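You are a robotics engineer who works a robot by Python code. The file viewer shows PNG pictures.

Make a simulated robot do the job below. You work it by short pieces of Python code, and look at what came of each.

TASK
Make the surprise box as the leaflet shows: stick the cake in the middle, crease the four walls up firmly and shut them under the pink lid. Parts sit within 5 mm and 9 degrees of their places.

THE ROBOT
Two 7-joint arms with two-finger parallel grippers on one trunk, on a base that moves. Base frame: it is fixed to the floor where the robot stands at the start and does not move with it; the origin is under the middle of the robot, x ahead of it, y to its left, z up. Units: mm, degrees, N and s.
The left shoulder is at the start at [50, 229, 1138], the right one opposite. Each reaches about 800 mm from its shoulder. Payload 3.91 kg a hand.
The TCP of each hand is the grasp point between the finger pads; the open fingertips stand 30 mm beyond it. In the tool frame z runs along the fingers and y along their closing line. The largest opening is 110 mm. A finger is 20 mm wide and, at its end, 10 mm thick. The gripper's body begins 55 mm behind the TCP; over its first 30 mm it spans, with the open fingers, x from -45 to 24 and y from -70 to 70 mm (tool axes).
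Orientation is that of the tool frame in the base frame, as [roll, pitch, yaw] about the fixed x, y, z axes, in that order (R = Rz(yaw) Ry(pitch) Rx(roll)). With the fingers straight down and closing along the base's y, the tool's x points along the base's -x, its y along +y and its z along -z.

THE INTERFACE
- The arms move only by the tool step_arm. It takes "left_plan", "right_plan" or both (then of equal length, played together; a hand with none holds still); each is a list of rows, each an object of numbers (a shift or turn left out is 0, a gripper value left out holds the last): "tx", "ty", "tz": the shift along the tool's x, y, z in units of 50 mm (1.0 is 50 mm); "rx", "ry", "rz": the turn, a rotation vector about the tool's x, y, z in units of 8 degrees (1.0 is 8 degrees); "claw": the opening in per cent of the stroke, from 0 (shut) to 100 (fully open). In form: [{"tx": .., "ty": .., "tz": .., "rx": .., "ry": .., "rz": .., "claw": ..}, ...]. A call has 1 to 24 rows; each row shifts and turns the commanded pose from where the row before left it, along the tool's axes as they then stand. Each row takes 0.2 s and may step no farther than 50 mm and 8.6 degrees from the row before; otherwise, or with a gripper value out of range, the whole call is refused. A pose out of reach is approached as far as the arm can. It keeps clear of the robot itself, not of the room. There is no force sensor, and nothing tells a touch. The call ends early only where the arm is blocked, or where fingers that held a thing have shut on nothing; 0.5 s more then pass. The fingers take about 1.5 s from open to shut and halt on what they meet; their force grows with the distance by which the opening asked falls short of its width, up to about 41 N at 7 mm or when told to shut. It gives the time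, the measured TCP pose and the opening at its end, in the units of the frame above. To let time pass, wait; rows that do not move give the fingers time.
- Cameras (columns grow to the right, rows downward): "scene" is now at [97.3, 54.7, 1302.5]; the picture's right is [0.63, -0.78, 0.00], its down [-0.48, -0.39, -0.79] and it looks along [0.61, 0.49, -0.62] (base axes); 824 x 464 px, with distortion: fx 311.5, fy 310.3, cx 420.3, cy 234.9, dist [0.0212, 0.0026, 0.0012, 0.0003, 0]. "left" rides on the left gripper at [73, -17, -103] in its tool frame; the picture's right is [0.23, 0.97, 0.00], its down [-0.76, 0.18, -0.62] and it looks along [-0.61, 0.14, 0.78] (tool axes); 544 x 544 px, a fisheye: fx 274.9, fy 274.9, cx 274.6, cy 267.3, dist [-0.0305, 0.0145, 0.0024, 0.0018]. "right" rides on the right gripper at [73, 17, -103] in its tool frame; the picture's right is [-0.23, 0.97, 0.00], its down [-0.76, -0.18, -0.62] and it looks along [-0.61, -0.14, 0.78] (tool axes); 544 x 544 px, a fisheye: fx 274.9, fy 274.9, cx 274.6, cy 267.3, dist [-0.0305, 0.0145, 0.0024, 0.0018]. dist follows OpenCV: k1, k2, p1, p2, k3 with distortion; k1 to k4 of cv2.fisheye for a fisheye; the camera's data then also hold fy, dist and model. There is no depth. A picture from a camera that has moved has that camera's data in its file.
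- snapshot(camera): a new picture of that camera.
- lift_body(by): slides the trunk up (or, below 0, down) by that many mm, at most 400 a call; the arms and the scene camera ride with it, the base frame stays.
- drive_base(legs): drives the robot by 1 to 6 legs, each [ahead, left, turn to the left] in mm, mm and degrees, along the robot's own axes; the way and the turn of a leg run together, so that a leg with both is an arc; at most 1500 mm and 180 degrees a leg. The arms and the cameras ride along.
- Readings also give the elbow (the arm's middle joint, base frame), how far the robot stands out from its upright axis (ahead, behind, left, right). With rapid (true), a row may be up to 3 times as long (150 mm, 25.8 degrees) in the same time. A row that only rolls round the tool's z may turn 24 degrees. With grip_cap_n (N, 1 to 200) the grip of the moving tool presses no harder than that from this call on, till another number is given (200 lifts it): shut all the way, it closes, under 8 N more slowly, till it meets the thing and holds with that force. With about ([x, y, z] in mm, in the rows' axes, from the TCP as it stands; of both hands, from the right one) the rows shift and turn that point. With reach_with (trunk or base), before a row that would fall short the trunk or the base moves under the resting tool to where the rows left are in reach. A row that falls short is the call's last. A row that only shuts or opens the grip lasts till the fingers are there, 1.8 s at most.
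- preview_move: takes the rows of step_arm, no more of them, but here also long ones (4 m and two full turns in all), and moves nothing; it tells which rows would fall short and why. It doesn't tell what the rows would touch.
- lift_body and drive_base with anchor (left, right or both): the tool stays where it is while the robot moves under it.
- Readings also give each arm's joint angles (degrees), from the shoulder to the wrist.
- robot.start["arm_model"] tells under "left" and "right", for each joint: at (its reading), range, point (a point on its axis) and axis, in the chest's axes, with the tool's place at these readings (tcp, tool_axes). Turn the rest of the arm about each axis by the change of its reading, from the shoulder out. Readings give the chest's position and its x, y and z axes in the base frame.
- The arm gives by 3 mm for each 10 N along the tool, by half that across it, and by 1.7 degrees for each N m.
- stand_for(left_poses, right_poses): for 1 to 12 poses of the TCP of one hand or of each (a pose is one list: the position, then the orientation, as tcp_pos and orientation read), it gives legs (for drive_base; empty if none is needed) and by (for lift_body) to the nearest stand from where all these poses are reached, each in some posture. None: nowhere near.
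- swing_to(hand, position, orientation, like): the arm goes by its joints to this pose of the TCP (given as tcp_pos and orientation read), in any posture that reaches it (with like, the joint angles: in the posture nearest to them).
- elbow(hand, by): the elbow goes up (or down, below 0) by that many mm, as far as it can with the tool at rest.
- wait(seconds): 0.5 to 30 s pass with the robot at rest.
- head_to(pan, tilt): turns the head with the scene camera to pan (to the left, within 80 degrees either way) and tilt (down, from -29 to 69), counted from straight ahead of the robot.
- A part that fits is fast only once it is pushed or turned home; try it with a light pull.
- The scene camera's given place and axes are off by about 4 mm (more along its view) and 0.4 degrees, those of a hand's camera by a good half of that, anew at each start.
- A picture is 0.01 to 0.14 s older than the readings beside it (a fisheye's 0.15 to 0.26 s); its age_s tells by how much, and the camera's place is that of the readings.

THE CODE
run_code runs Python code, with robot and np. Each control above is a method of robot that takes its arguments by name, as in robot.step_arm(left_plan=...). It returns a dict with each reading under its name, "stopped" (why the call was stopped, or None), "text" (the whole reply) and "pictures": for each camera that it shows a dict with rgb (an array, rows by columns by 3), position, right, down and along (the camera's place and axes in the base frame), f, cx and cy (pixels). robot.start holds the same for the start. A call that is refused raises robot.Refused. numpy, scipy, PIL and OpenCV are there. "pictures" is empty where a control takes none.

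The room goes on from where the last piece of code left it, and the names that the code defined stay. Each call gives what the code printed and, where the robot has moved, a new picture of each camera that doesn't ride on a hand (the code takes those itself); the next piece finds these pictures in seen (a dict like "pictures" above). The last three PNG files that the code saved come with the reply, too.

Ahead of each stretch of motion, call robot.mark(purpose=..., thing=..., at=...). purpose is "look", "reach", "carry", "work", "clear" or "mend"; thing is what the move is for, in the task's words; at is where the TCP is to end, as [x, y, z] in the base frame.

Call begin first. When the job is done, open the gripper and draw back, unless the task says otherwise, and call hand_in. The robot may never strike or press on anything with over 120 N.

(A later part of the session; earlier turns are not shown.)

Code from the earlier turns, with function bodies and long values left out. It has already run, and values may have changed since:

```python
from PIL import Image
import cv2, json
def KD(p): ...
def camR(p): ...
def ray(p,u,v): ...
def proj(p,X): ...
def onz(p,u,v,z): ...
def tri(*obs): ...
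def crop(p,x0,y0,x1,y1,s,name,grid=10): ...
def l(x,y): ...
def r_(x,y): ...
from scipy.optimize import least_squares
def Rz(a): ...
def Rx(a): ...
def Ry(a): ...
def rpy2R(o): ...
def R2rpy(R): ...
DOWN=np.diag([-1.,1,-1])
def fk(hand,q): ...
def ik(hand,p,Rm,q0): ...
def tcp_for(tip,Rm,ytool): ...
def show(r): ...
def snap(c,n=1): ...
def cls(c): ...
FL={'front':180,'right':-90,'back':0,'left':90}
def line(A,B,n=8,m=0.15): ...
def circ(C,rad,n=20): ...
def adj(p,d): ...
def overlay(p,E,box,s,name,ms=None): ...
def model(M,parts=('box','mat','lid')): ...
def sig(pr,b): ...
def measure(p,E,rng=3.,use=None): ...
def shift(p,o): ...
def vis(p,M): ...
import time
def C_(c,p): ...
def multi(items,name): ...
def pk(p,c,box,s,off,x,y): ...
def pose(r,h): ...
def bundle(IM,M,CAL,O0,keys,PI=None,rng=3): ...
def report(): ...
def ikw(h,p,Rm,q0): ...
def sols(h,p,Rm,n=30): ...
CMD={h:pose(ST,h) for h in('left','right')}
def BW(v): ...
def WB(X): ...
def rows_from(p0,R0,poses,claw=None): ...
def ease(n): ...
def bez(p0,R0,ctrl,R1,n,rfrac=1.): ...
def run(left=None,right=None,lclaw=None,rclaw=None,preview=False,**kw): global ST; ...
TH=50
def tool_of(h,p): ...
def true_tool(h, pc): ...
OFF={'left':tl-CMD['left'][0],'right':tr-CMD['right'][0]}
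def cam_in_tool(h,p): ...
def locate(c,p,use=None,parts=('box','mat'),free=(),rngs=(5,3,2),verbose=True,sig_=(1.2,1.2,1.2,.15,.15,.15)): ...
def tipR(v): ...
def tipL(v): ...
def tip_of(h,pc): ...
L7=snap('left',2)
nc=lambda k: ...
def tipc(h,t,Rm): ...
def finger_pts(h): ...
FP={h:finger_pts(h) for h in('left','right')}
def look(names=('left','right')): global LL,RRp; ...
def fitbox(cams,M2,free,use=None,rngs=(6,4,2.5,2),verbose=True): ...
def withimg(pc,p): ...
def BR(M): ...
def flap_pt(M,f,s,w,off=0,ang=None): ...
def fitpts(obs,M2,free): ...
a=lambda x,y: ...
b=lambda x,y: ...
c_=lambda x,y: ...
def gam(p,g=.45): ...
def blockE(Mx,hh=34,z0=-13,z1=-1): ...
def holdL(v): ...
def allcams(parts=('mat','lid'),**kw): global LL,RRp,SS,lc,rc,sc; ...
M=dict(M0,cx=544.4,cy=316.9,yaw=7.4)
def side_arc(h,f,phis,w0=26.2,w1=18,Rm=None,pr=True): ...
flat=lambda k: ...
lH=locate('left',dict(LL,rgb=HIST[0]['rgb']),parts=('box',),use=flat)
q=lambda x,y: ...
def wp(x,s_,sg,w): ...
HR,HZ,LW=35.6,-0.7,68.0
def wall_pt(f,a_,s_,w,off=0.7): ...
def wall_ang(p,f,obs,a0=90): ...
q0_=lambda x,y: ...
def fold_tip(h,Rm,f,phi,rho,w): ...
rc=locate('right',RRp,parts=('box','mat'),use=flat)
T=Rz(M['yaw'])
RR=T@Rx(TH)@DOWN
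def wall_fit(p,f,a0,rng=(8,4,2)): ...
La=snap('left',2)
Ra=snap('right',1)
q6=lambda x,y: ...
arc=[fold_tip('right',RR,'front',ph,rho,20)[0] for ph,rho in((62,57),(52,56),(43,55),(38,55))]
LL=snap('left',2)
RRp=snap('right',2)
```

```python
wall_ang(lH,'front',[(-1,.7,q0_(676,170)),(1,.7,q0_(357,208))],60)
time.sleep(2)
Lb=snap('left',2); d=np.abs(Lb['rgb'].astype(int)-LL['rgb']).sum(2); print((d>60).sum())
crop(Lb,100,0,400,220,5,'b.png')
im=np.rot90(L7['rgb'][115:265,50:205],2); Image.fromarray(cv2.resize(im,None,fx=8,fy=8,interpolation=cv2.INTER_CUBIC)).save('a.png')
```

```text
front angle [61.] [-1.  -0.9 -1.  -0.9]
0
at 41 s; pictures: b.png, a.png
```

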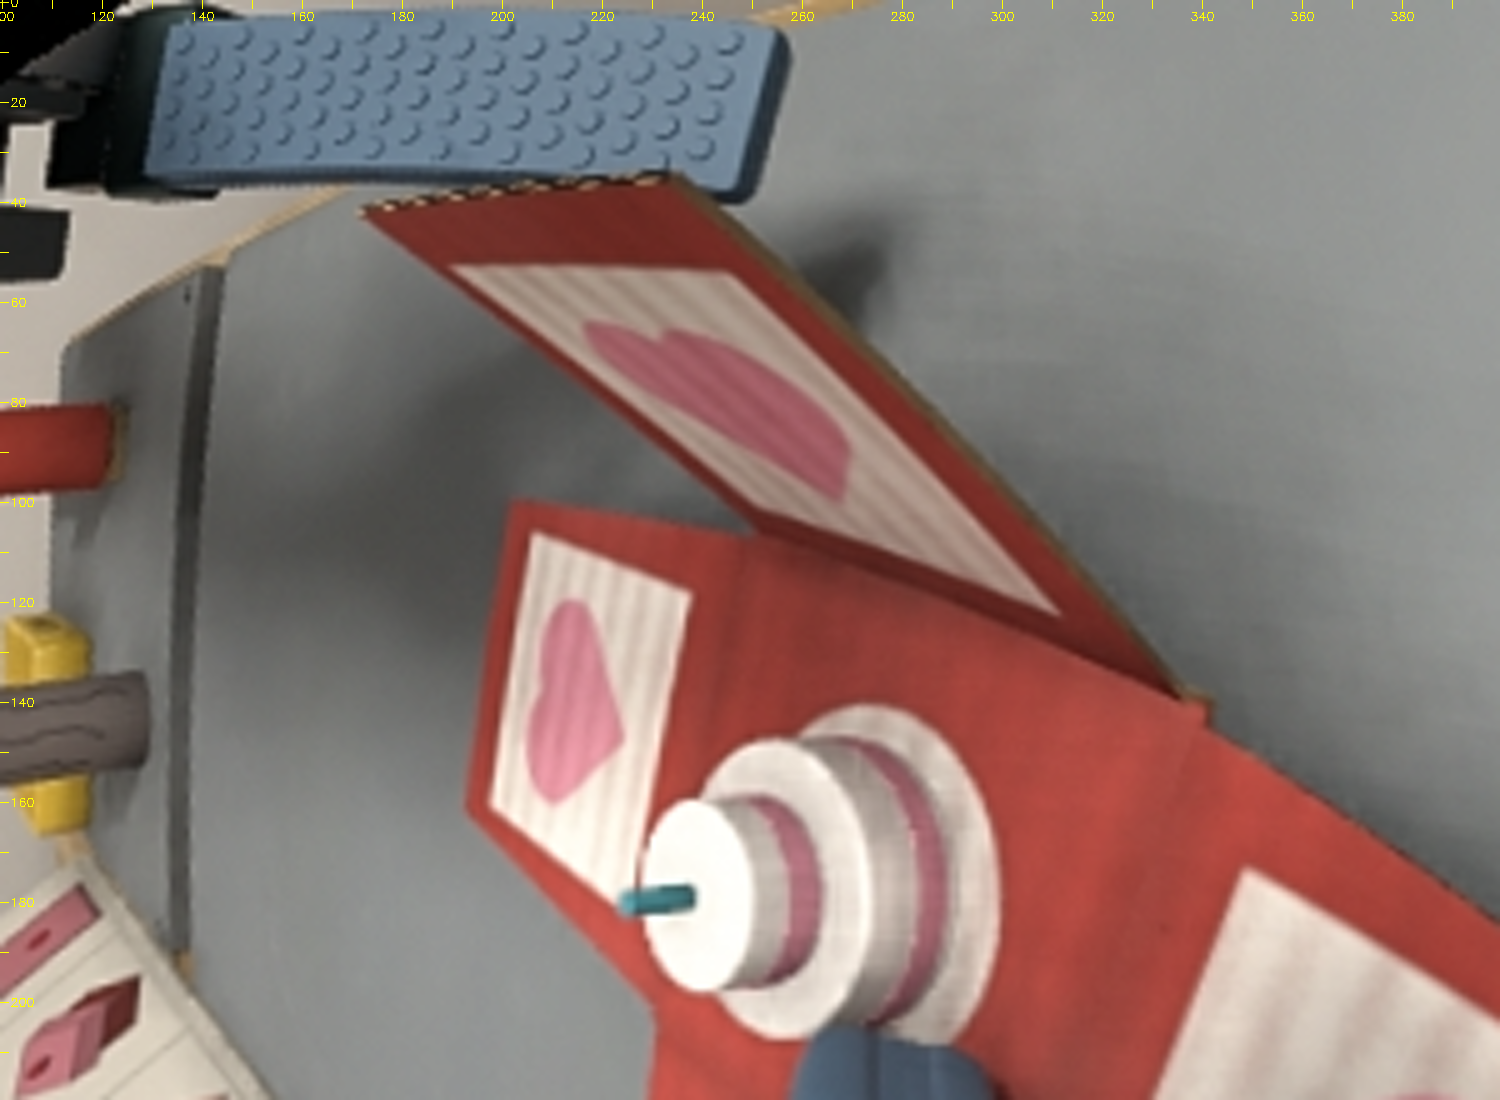

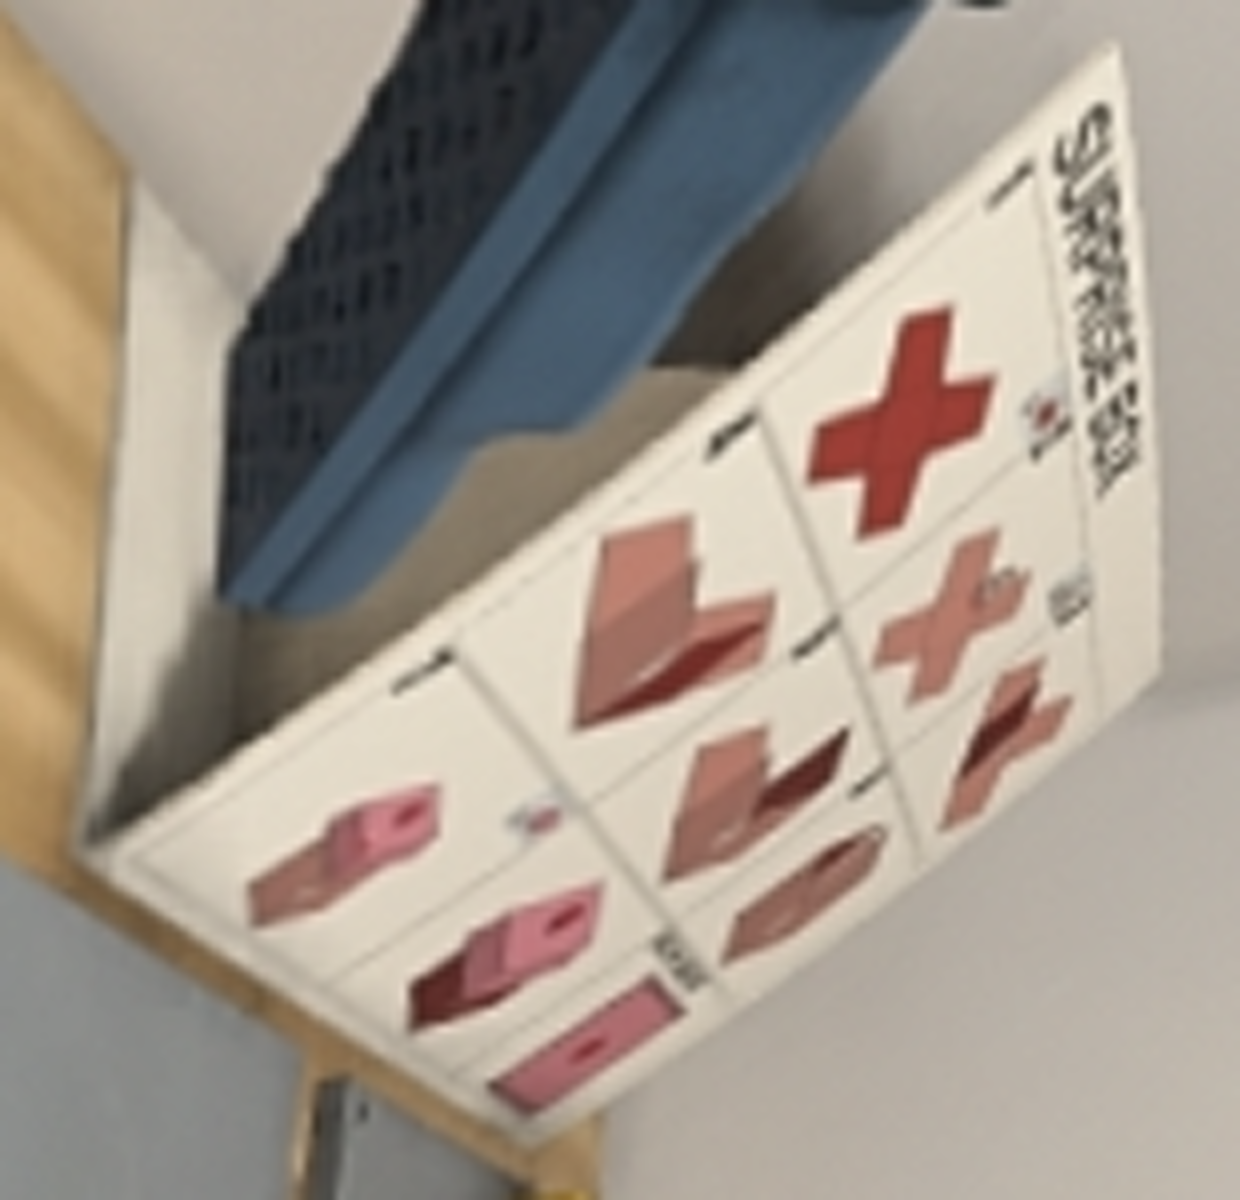

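```python
p_=CMD['right'][0]
rp=bez(p_,RR,[tipR([-66,-16,16]),tipR([-46,-16,15.7])],RR,6)+[(tipR([x,-16,15.7]),RR) for x in(-43,-41,-39.5)]
robot.mark(purpose='work',thing='front wall crease',at=rp[-1][0].tolist())
run(None,rp)
def view():
    global LL,RRp
    LL=snap('left',2); RRp=snap('right',2); crop(LL,100,40,400,260,5,'b.png'); multi([(RRp,(100,130,480,330),3)],'c.png')
view(); rc=locate('right',RRp,parts=('box','mat'),use=flat); tip_of('right',rc)
```

```text
stopped None t 42.9 chest [77.1, 203.0, 1138.0]
right [505.9 309.4 920.9] [130.1, -0.3, -173.4] box [-39.3  -3.2  75.1] err [-0.7  0.6 -1.1] [-0.13  0.29 -0.03] gap 110.1 [68.9, 37.7, -81.3, 106.0, -87.7, 43.4, -115.4] [451.2, -122.5, 1047.2]
right n 38 med 0.11 d [ 0.29 -1.42  0.64  0.05 -0.01  0.07] {}
right tip [-39.  -14.4  15. ] corners z [np.float64(14.9), np.float64(15.0)] off [-0.1  2.   0.3]
at 43 s; pictures: scene, b.png, c.png
```

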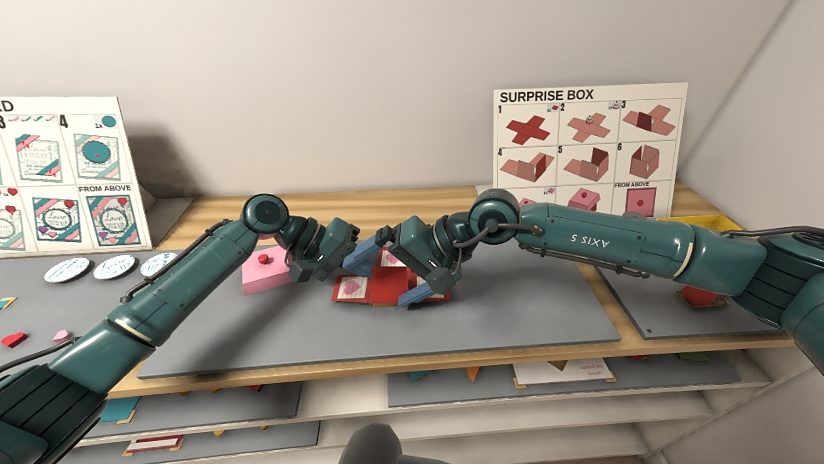

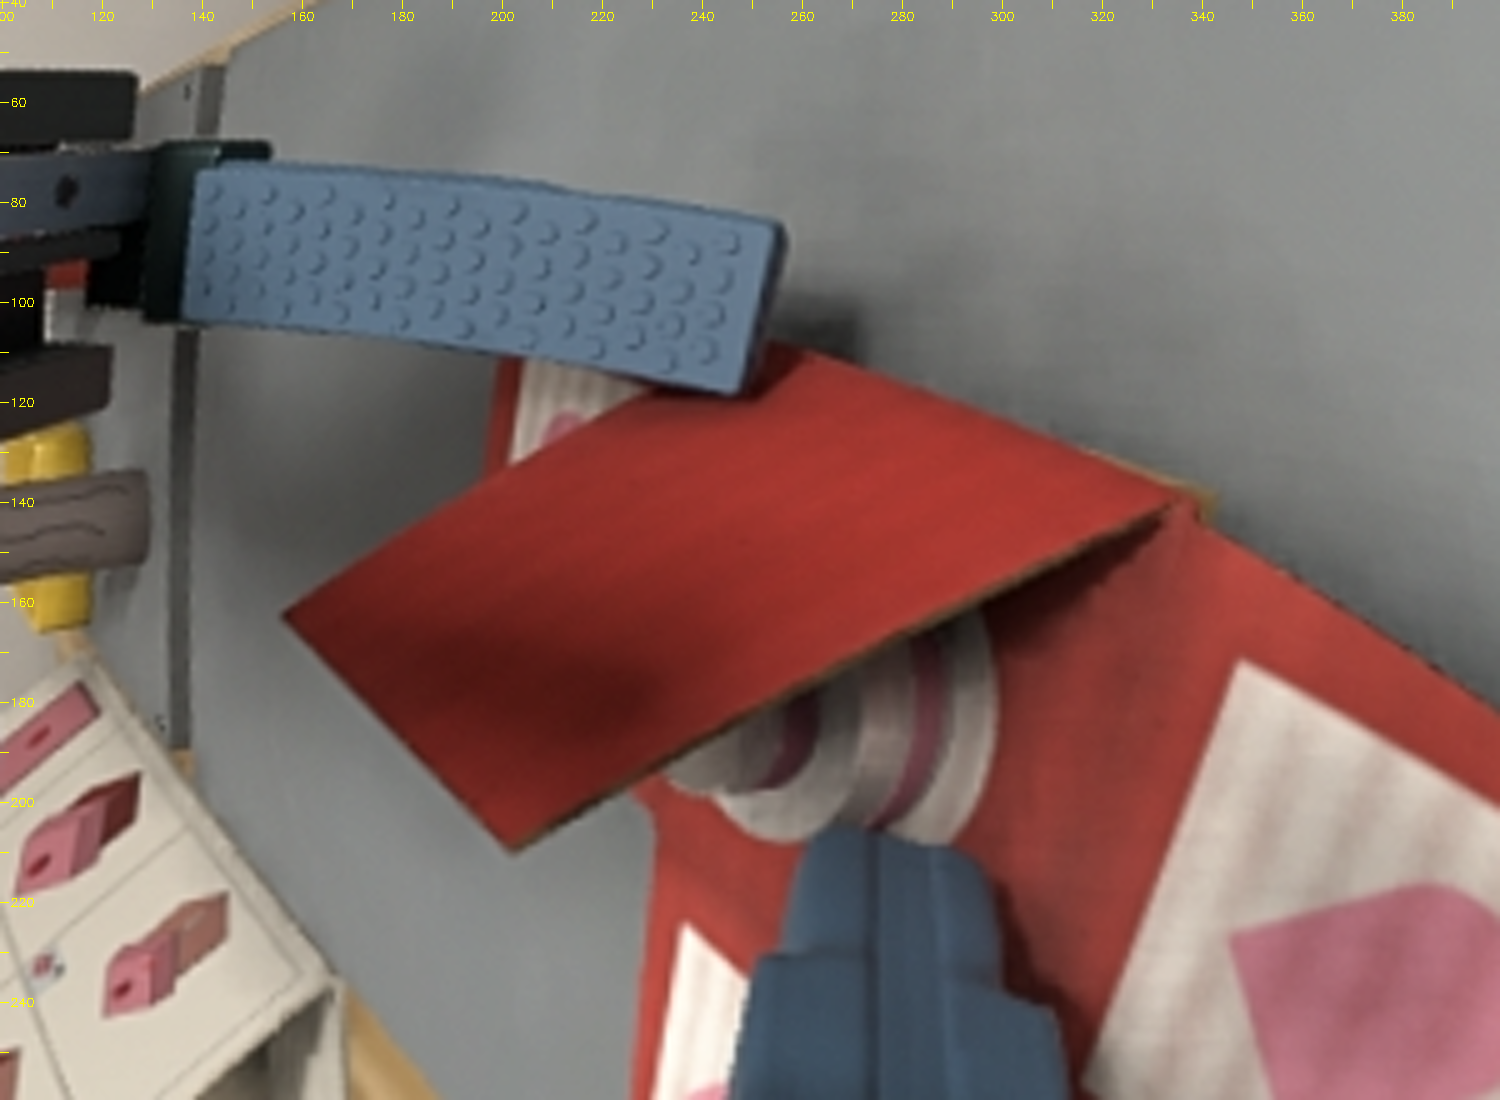

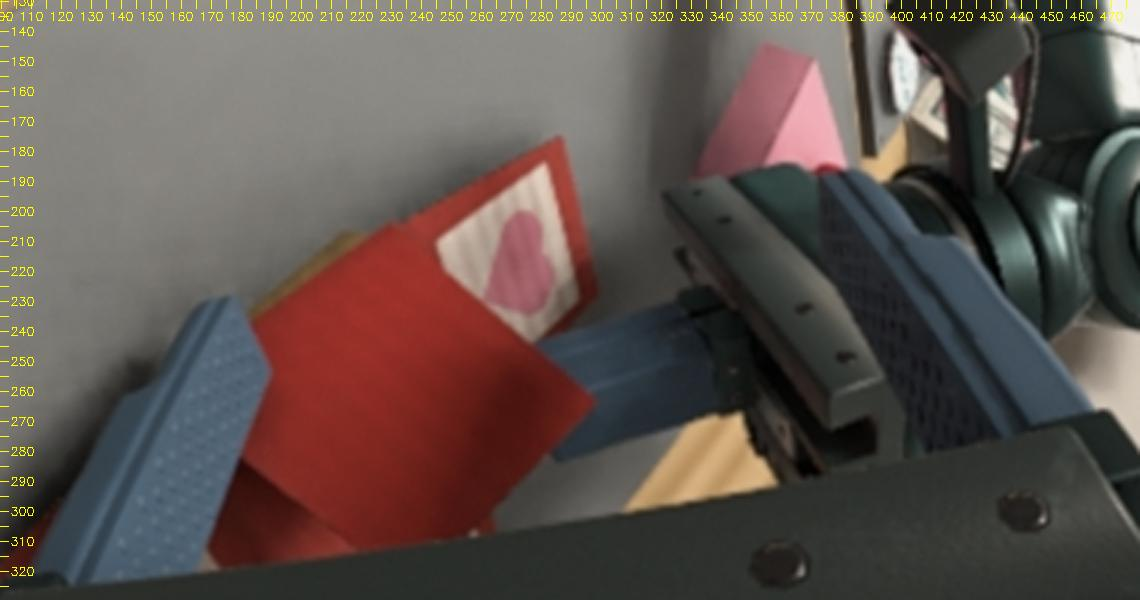

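```python
wall_ang(lH,'front',[(-1,.7,q(511,850)),(1,.7,q(280,614))],120)
rp=[(tipR(v),RR) for v in ([-39,-16,14.2],[-38.5,-16,12.7],[-38,-16,11.2])]
robot.mark(purpose='work',thing='front wall crease',at=rp[-1][0].tolist())
run(None,rp+rp[-1:]*7)
view(); rc=locate('right',RRp,parts=('mat','lid')); tip_of('right',rc)
```

```text
front angle [117.6] [-1.4  1.9 -1.5 -0.8]
stopped None t 45.0 chest [77.0, 203.0, 1138.0]
right [506.6 309.9 918.7] [130.0, 0.2, -173.3] box [-38.6  -2.8  72.9] err [-1.4  0.9  1.2] [ 0.02 -0.2   0.07] gap 109.9 [68.6, 37.6, -81.3, 105.5, -87.7, 43.2, -116.1] [447.7, -126.4, 1045.2]
right n 37 med 0.07 d [ 0.66  0.41 -0.29 -0.01  0.07 -0.1 ] {}
right tip [-36.3 -15.5  11.8] corners z [np.float64(11.8), np.float64(11.8)] off [0.7 0.9 1.6]
at 45 s; pictures: scene, b.png, c.png
```

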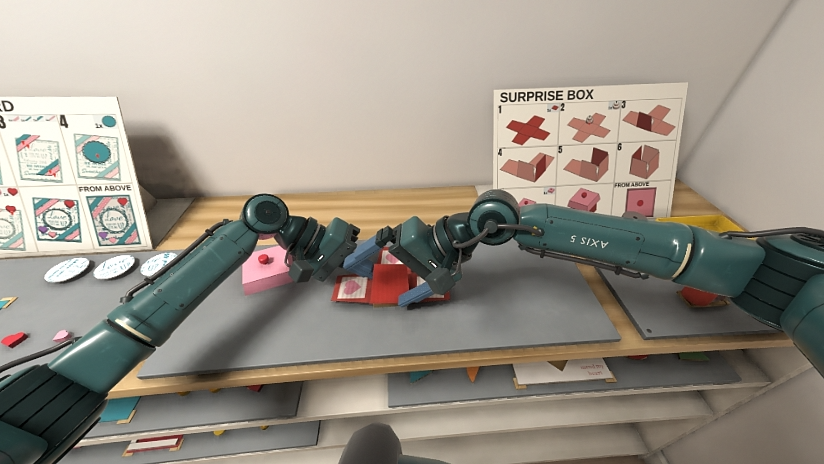

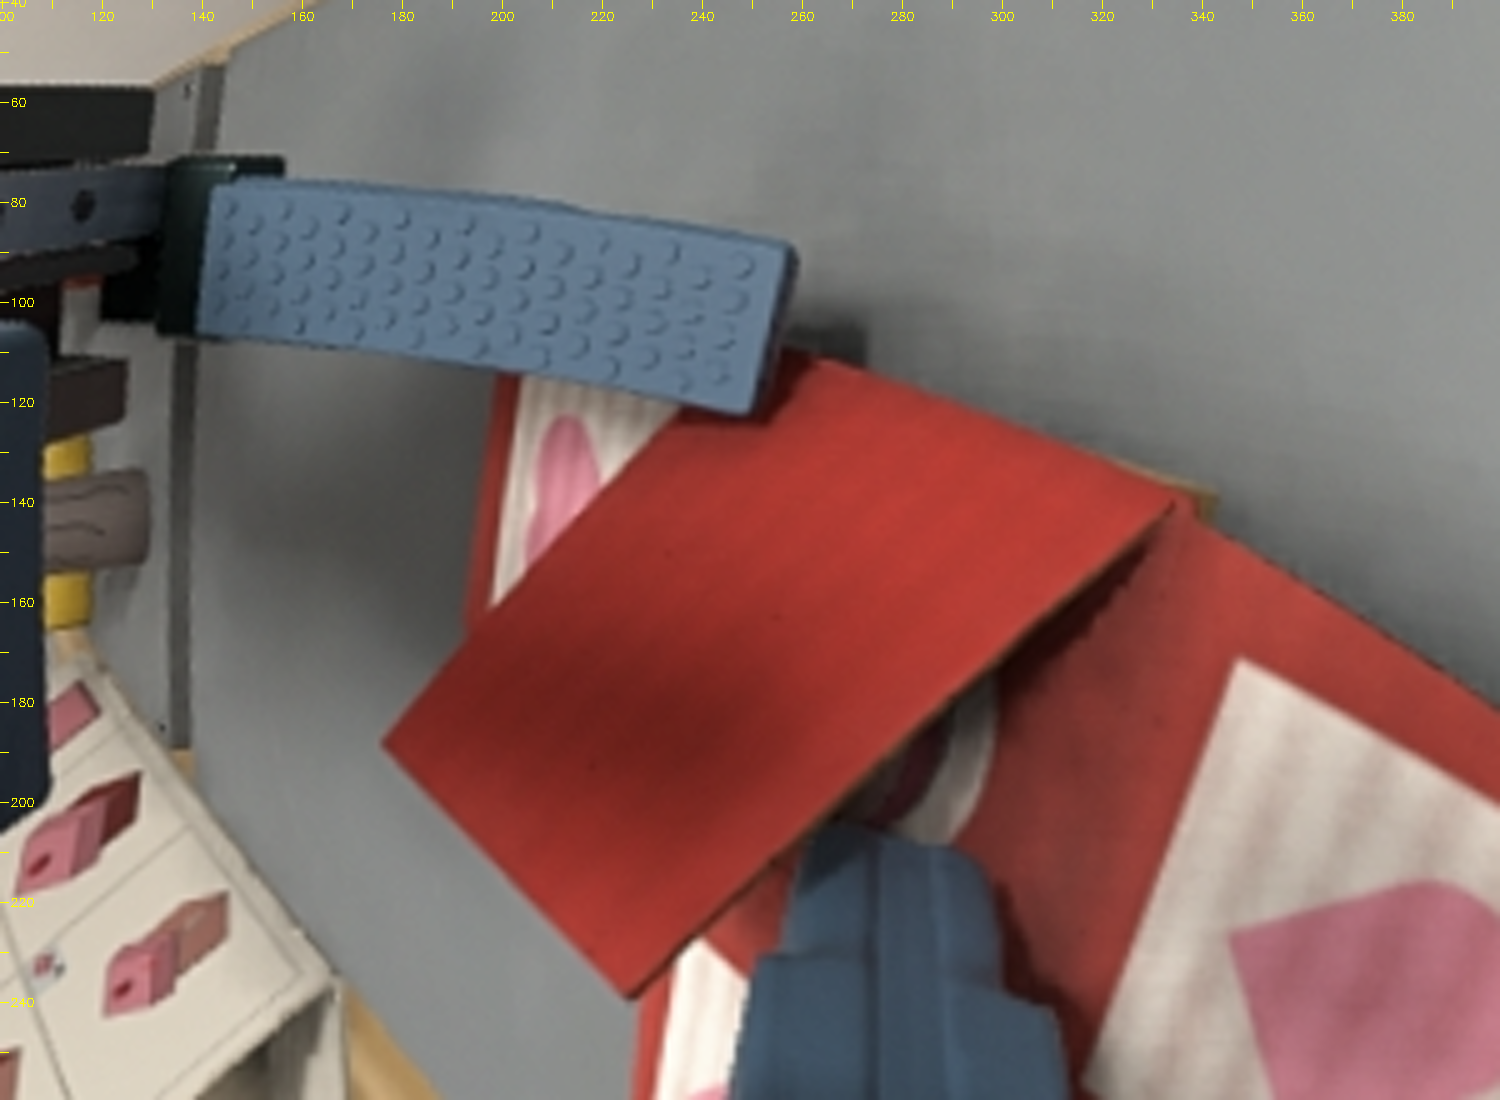

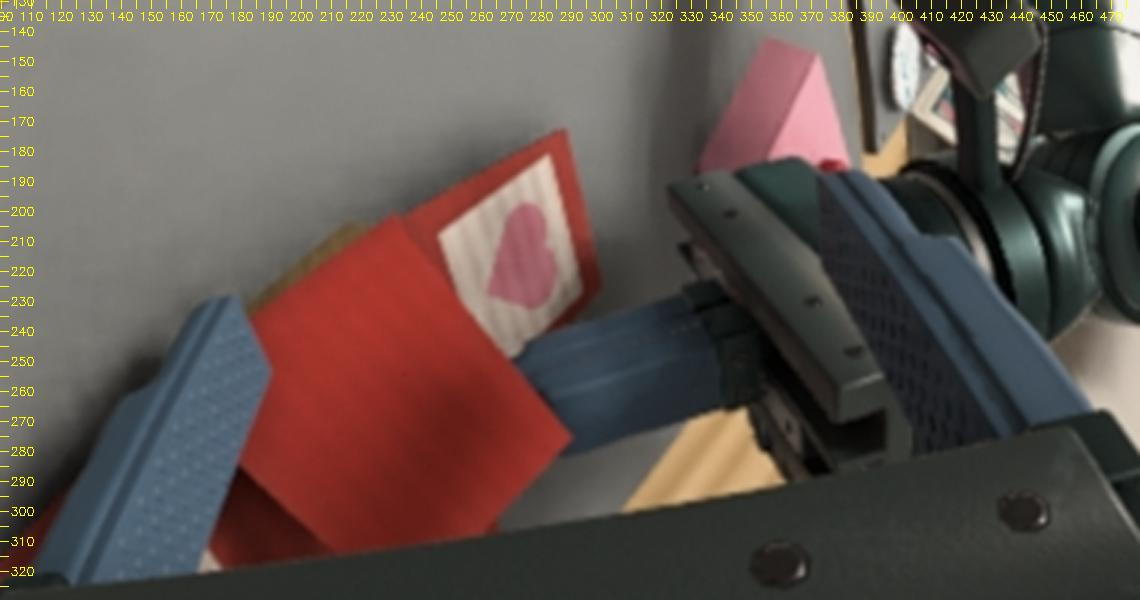

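```python
wall_ang(lH,'front',[(-1,.7,q(627,995)),(1,.7,q(380,743))],130)
p_=CMD['right'][0]; rp=bez(p_,RR,[tipR([-46,-16,17]),tipR([-67,-19,17])],RR,6)
robot.mark(purpose='clear',thing='front wall',at=rp[-1][0].tolist())
run(None,rp); view()
```

```text
front angle [136.3] [-0.6  3.  -1.1 -0.9]
stopped None t 46.5 chest [77.2, 203.0, 1138.0]
right [481.3 302.1 922.3] [130.0, -0.1, -173.3] box [-64.6  -7.6  76.5] err [ 1.7 -0.5 -1. ] [-0.01  0.1   0.07] gap 109.8 [68.6, 39.9, -82.2, 112.2, -92.4, 42.2, -109.6] [445.1, -136.5, 1051.7]
at 47 s; pictures: scene, b.png, c.png
```

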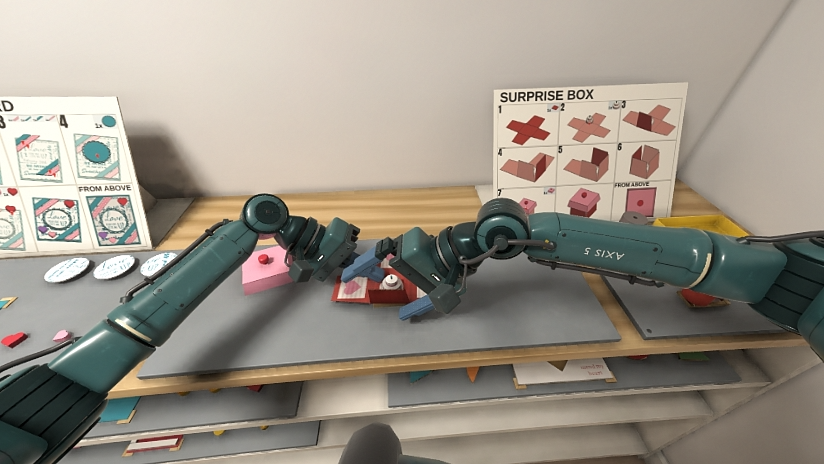

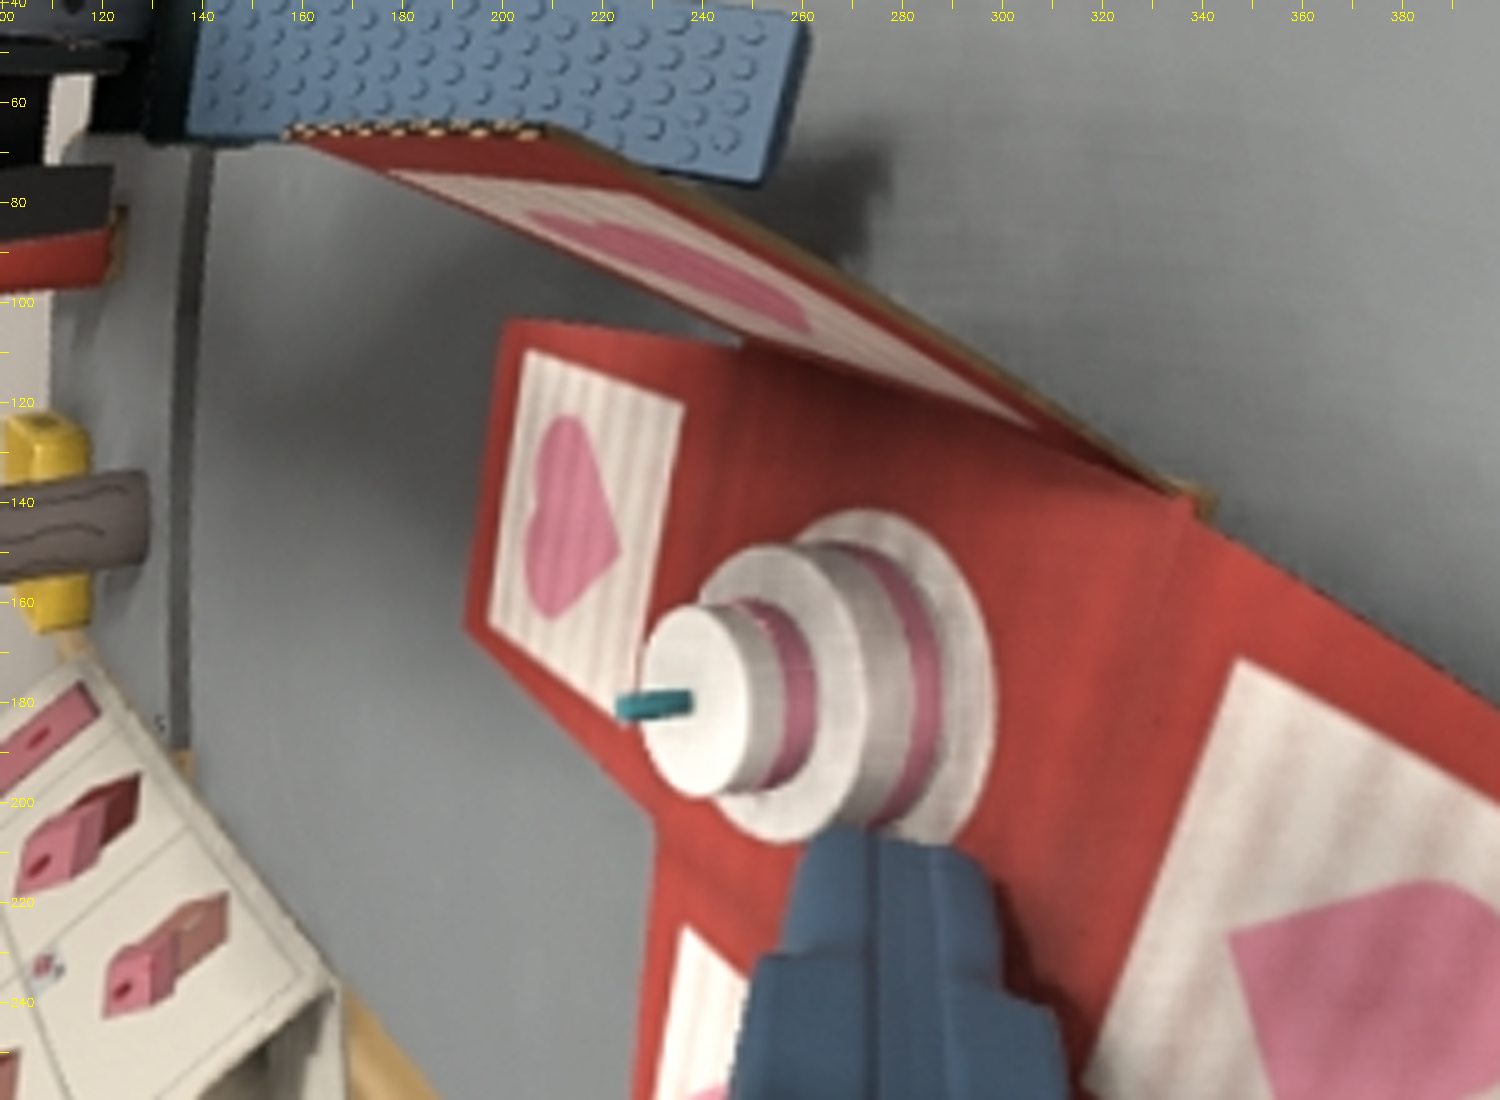

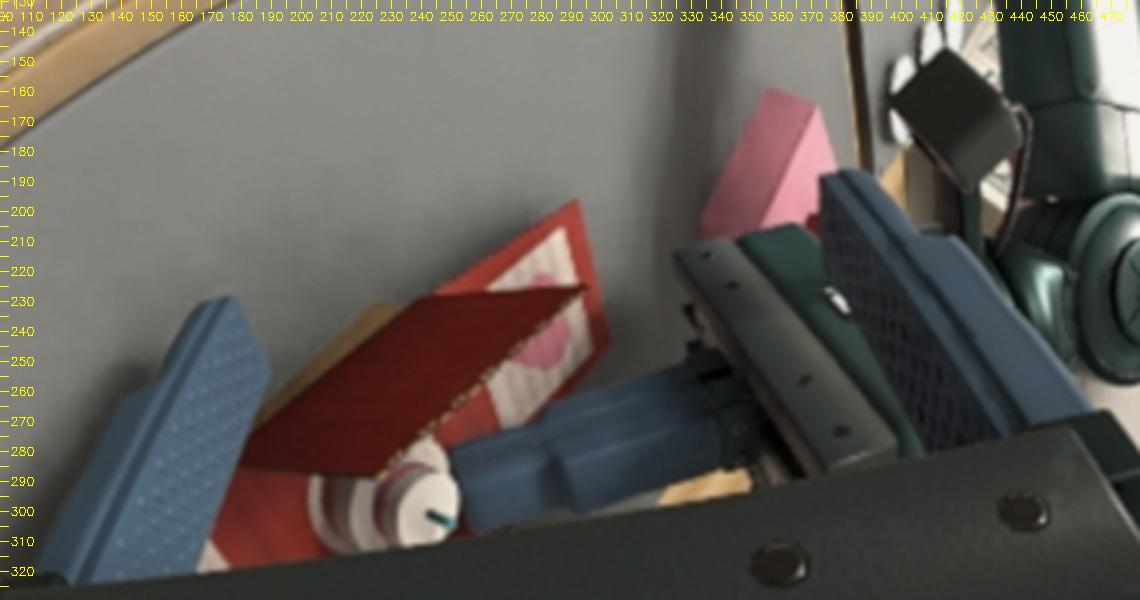

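```python
Mold=dict(M)
M2=fitbox([withimg(lH,LL)],M,('cx','cy','yaw'),flat,(5,3,2)); M.update(cx=M2['cx'],cy=M2['cy'],yaw=M2['yaw'])
wall_ang(lH,'front',[(-1,.7,q(627,995)),(1,.7,q(380,743))],130); wall_ang(lH,'front',[(-1,.7,q(553,123)),(1,.7,q(283,126))],70)
SS=snap('scene',2); sc=locate('scene',SS,parts=('mat','lid')); fitbox([sc],M,('cx','cy','yaw'),flat,(3,2))
rc=locate('right',RRp,parts=('box','mat','lid'),use=flat); tip_of('right',rc)
OFF['right']=np.array([0.2,0.8,0.7])
T=Rz(M['yaw']); RR=T@Rx(63)@DOWN
rp=bez(*CMD['right'],[tipR([-60,-105,40]),tipR([0,-130,28]),tipR([0,-113,-2])],RR,10,.8)
for p,Rm in rp: print(WB(p+Rm@np.array([0,-55,30])).round(),WB(p+Rm@np.array([0,60,30])).round())
ext=[(tipR(fold_tip('right',RR,'right',ph,rho,0)[0]),RR) for ph,rho in((0,63),(45,60),(90,58),(130,58),(135,16))]
pv=robot.preview_move(right_plan=rows_from(*CMD['right'],rp+ext))['text']; print(pv)
if 'every row' in pv:
    robot.mark(purpose='reach',thing='right wall',at=rp[-1][0].tolist())
    run(None,rp); LL=snap('left',2); RRp=snap('right',2)
    rc=locate('right',RRp,parts=('box','mat'),use=flat); tip_of('right',rc)
    Image.fromarray(np.hstack([LL['rgb'][:370],RRp['rgb'][:370]])).resize((1741,592),Image.LANCZOS).save('a.png')
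```

```text
[91] [np.float64(0.26)] {'cx': 545.2, 'cy': 316.9, 'yaw': 8.1}
front angle [136.] [-1.1  2.4 -1.6  0.8]
front angle [71.4] [-1.1 -0.8 -1.3 -0.3]
scene n 53 med 0.09 d [ 0.11 -0.41 -0.14  0.02  0.02  0.01] {}
[30] [np.float64(0.1)] {'cx': 545.6, 'cy': 316.4, 'yaw': 8.3}
right n 61 med 0.1 d [ 2.83  1.02  2.81  0.07  0.06 -0.1 ] {}
right tip [-64.  -15.5  16.1] corners z [np.float64(16.1), np.float64(16.1)] off [2.9 2.3 0.1]
[-67. -22.  17.] [-65.  51. 106.]
[-65. -33.  20.] [-64.  38. 110.]
[-62. -51.  23.] [-61.  17. 116.]
[-56. -69.  26.] [-55.  -5. 122.]
[-47. -87.  28.] [-46. -26. 126.]
[ -34. -102.   27.] [-34. -46. 127.]
[ -19. -114.   22.] [-19. -61. 124.]
[  -5. -119.   11.] [ -5. -66. 113.]
[  -1. -116.    1.] [ -1. -63. 103.]
[  -0. -114.   -3.] [ -0. -62. 100.]
every row is in reach
stopped None t 48.8 chest [79.3, 202.6, 1138.2]
right [560.8 203.7 905.8] [117.0, -0.1, -171.7] box [  -0.4 -114.3   60. ] err [-0.3  1.2  0. ] [-0.01  0.1   0.25] gap 109.8 [53.4, 50.9, -66.8, 96.2, -56.0, 48.2, -159.2] [396.2, -193.6, 1020.1]
right n 109 med 0.26 d [-0.81 -0.35  1.01  0.15  0.78 -0.06] {}
right tip [   0.6 -111.    -2.4] corners z [np.float64(-2.4), np.float64(-2.5)] off [0.2 2.1 0.2]
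at 49 s; pictures: scene, a.png
```

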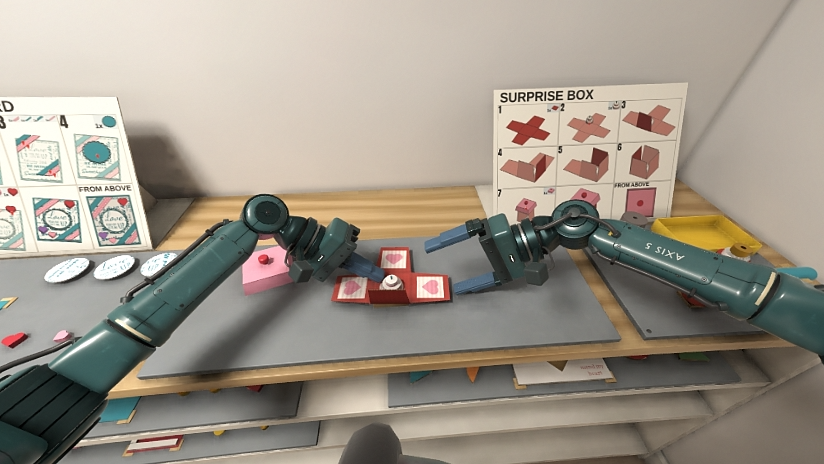

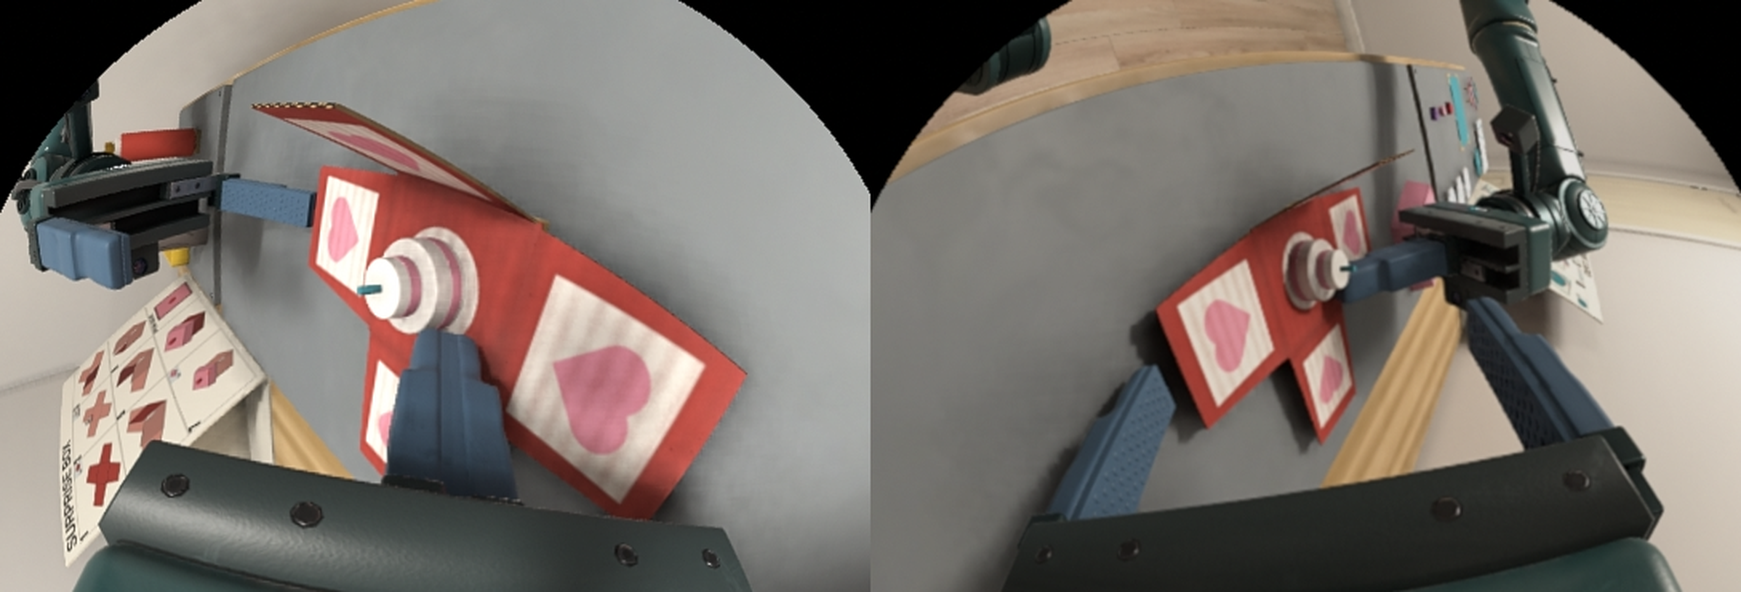

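```python
rc=locate('right',RRp,parts=('box',),use=flat,sig_=(3,3,3,.5,.5,.5)); tip_of('right',rc)
OFF['right']=np.array([0.1,1.6,0.2])
def edge_arc(h,Rm,f,seq,w=0):
    out=[]
    for ph,rho in seq:
        v,s_,_=fold_tip(h,Rm,f,ph,rho,w); out.append(v); print(ph,v.round(1),round(s_,1))
    return out
arc=edge_arc('right',RR,'right',[(0,63),(7,63),(18,63),(31,62),(45,60),(60,58),(75,57),(90,56),(104,54),(117,50),(127,45),(132,42)])
pts=[[0,-107,-4.3],[0,-101.5,-4.3]]+arc
robot.mark(purpose='work',thing='right wall',at=tipR(pts[-1]).tolist())
run(None,[(tipR(v),RR) for v in pts]); view()
```

```text
right n 85 med 0.13 d [ 0.68  1.76 -1.05  0.55  0.42  0.12] {}
right tip [  -0.2 -112.9   -0.7] corners z [np.float64(-0.7), np.float64(-0.7)] off [0.2 0.3 2. ]
0 [  0.  -98.6  -3.9] 67.9
7 [  0.  -98.4   4.5] 67.9
18 [  0.  -96.   17.4] 67.9
31 [  0.  -89.1  30.6] 62.0
45 [  0.  -78.5  41.2] 60.0
60 [  0.  -65.2  49.2] 58.0
75 [  0.  -51.   54.2] 57.0
90 [  0.  -36.3  55.3] 56.0
104 [  0.  -23.2  51.9] 54.0
117 [  0.  -13.5  44.2] 48.5
127 [  0.  -10.5  36.7] 35.2
132 [ 0.  -9.9 32.7] 32.3
stopped None t 51.9 chest [79.3, 202.6, 1137.9]
right [545.6 305.1 940.4] [117.0, -0.1, -171.7] box [ -1.3 -11.7  94.6] err [-1.1  1.4 -0.6] [-0.01  0.1   0.25] gap 109.8 [62.8, 38.6, -73.4, 97.0, -67.0, 41.0, -141.0] [439.0, -134.1, 1027.5]
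at 52 s; pictures: scene, b.png, c.png
```

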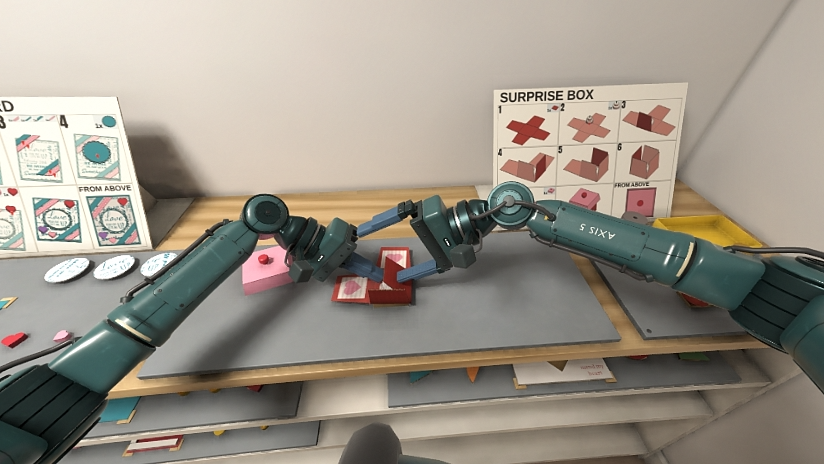

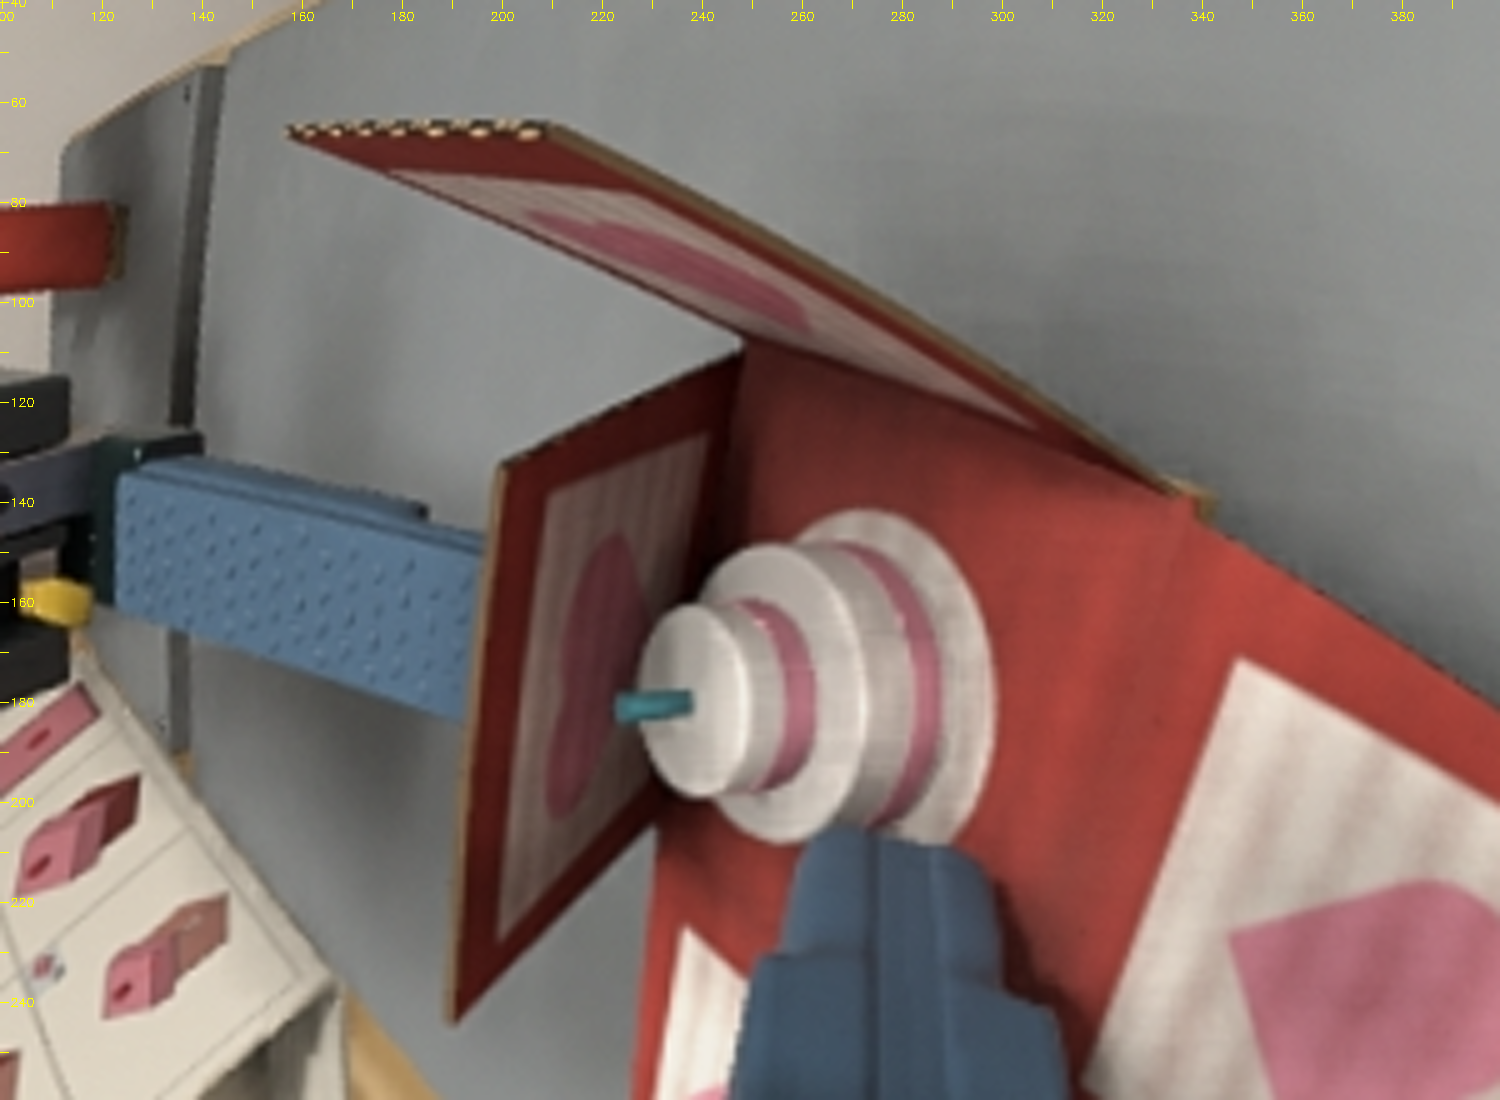

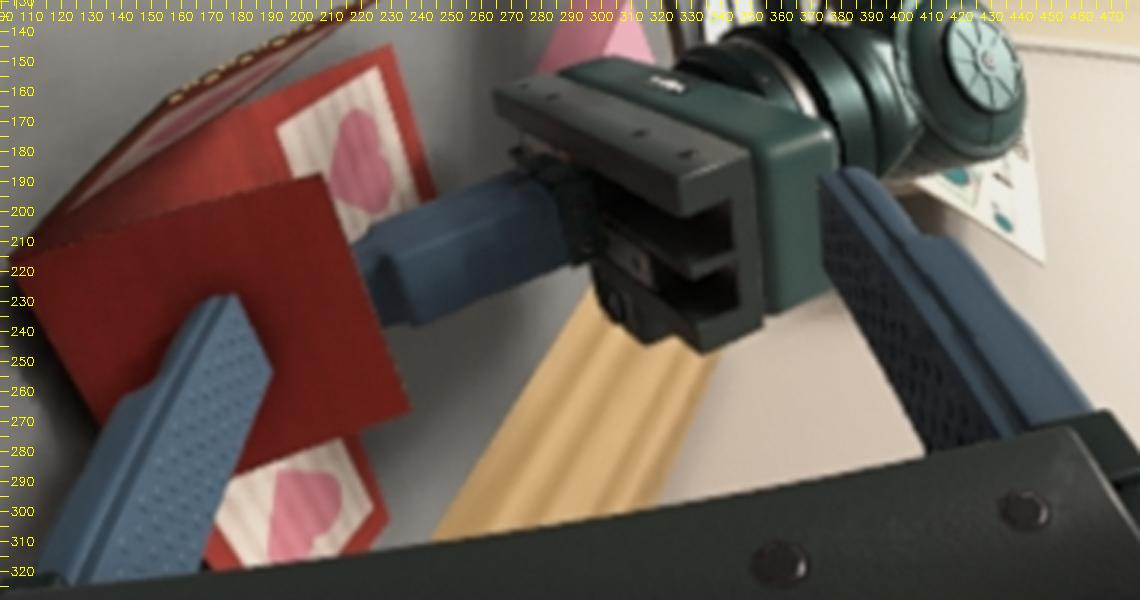

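```python
wall_ang(lH,'right',[(-1,.7,q(495,463)),(1,.7,q(448,1022))],130)
arc=edge_arc('right',RR,'right',[(133,35),(135,27),(138,21),(142,18.5)])
v=arc[-1]; pts=arc+[v+np.array([0,.4,-1])*d for d in(1.5,3,4.5)]
robot.mark(purpose='work',thing='right wall crease',at=tipR(pts[-1]).tolist())
rp=[(tipR(v),RR) for v in pts]
run(None,rp+rp[-1:]*5); view()
rc=locate('right',RRp,parts=('box','mat'),use=lambda k:'left' in k or 'back' in k or 'mat' in k); tip_of('right',rc); print(pts[-1])
```

```text
right angle [128.9] [-0.9  1.1  0.1  2.5]
133 [  0.  -14.3  27.3] 25.4
135 [  0.  -19.2  21.1] 17.5
138 [  0.  -22.9  16.5] 11.7
142 [  0.  -24.1  14.6] 9.4
stopped None t 54.4 chest [76.9, 202.9, 1137.4]
right [548.9 291.3 922.7] [117.0, -0.4, -171.8] box [  0.1 -25.9  76.9] err [ 0.4 -0.2  4.4] [-0.06  0.4   0.15] gap 108.9 [59.9, 39.6, -72.3, 95.6, -65.4, 41.8, -145.3] [431.8, -140.7, 1017.3]
right n 49 med 0.11 d [ 2.36 -1.04  0.09 -0.1   0.17  0.24] {}
right tip [ -0.6 -23.6  15.3] corners z [np.float64(15.3), np.float64(15.4)] off [0.1 0.1 5.5]
[ 5.34120790e-15 -2.22546619e+01  1.00716222e+01]
at 54 s; pictures: scene, b.png, c.png
```

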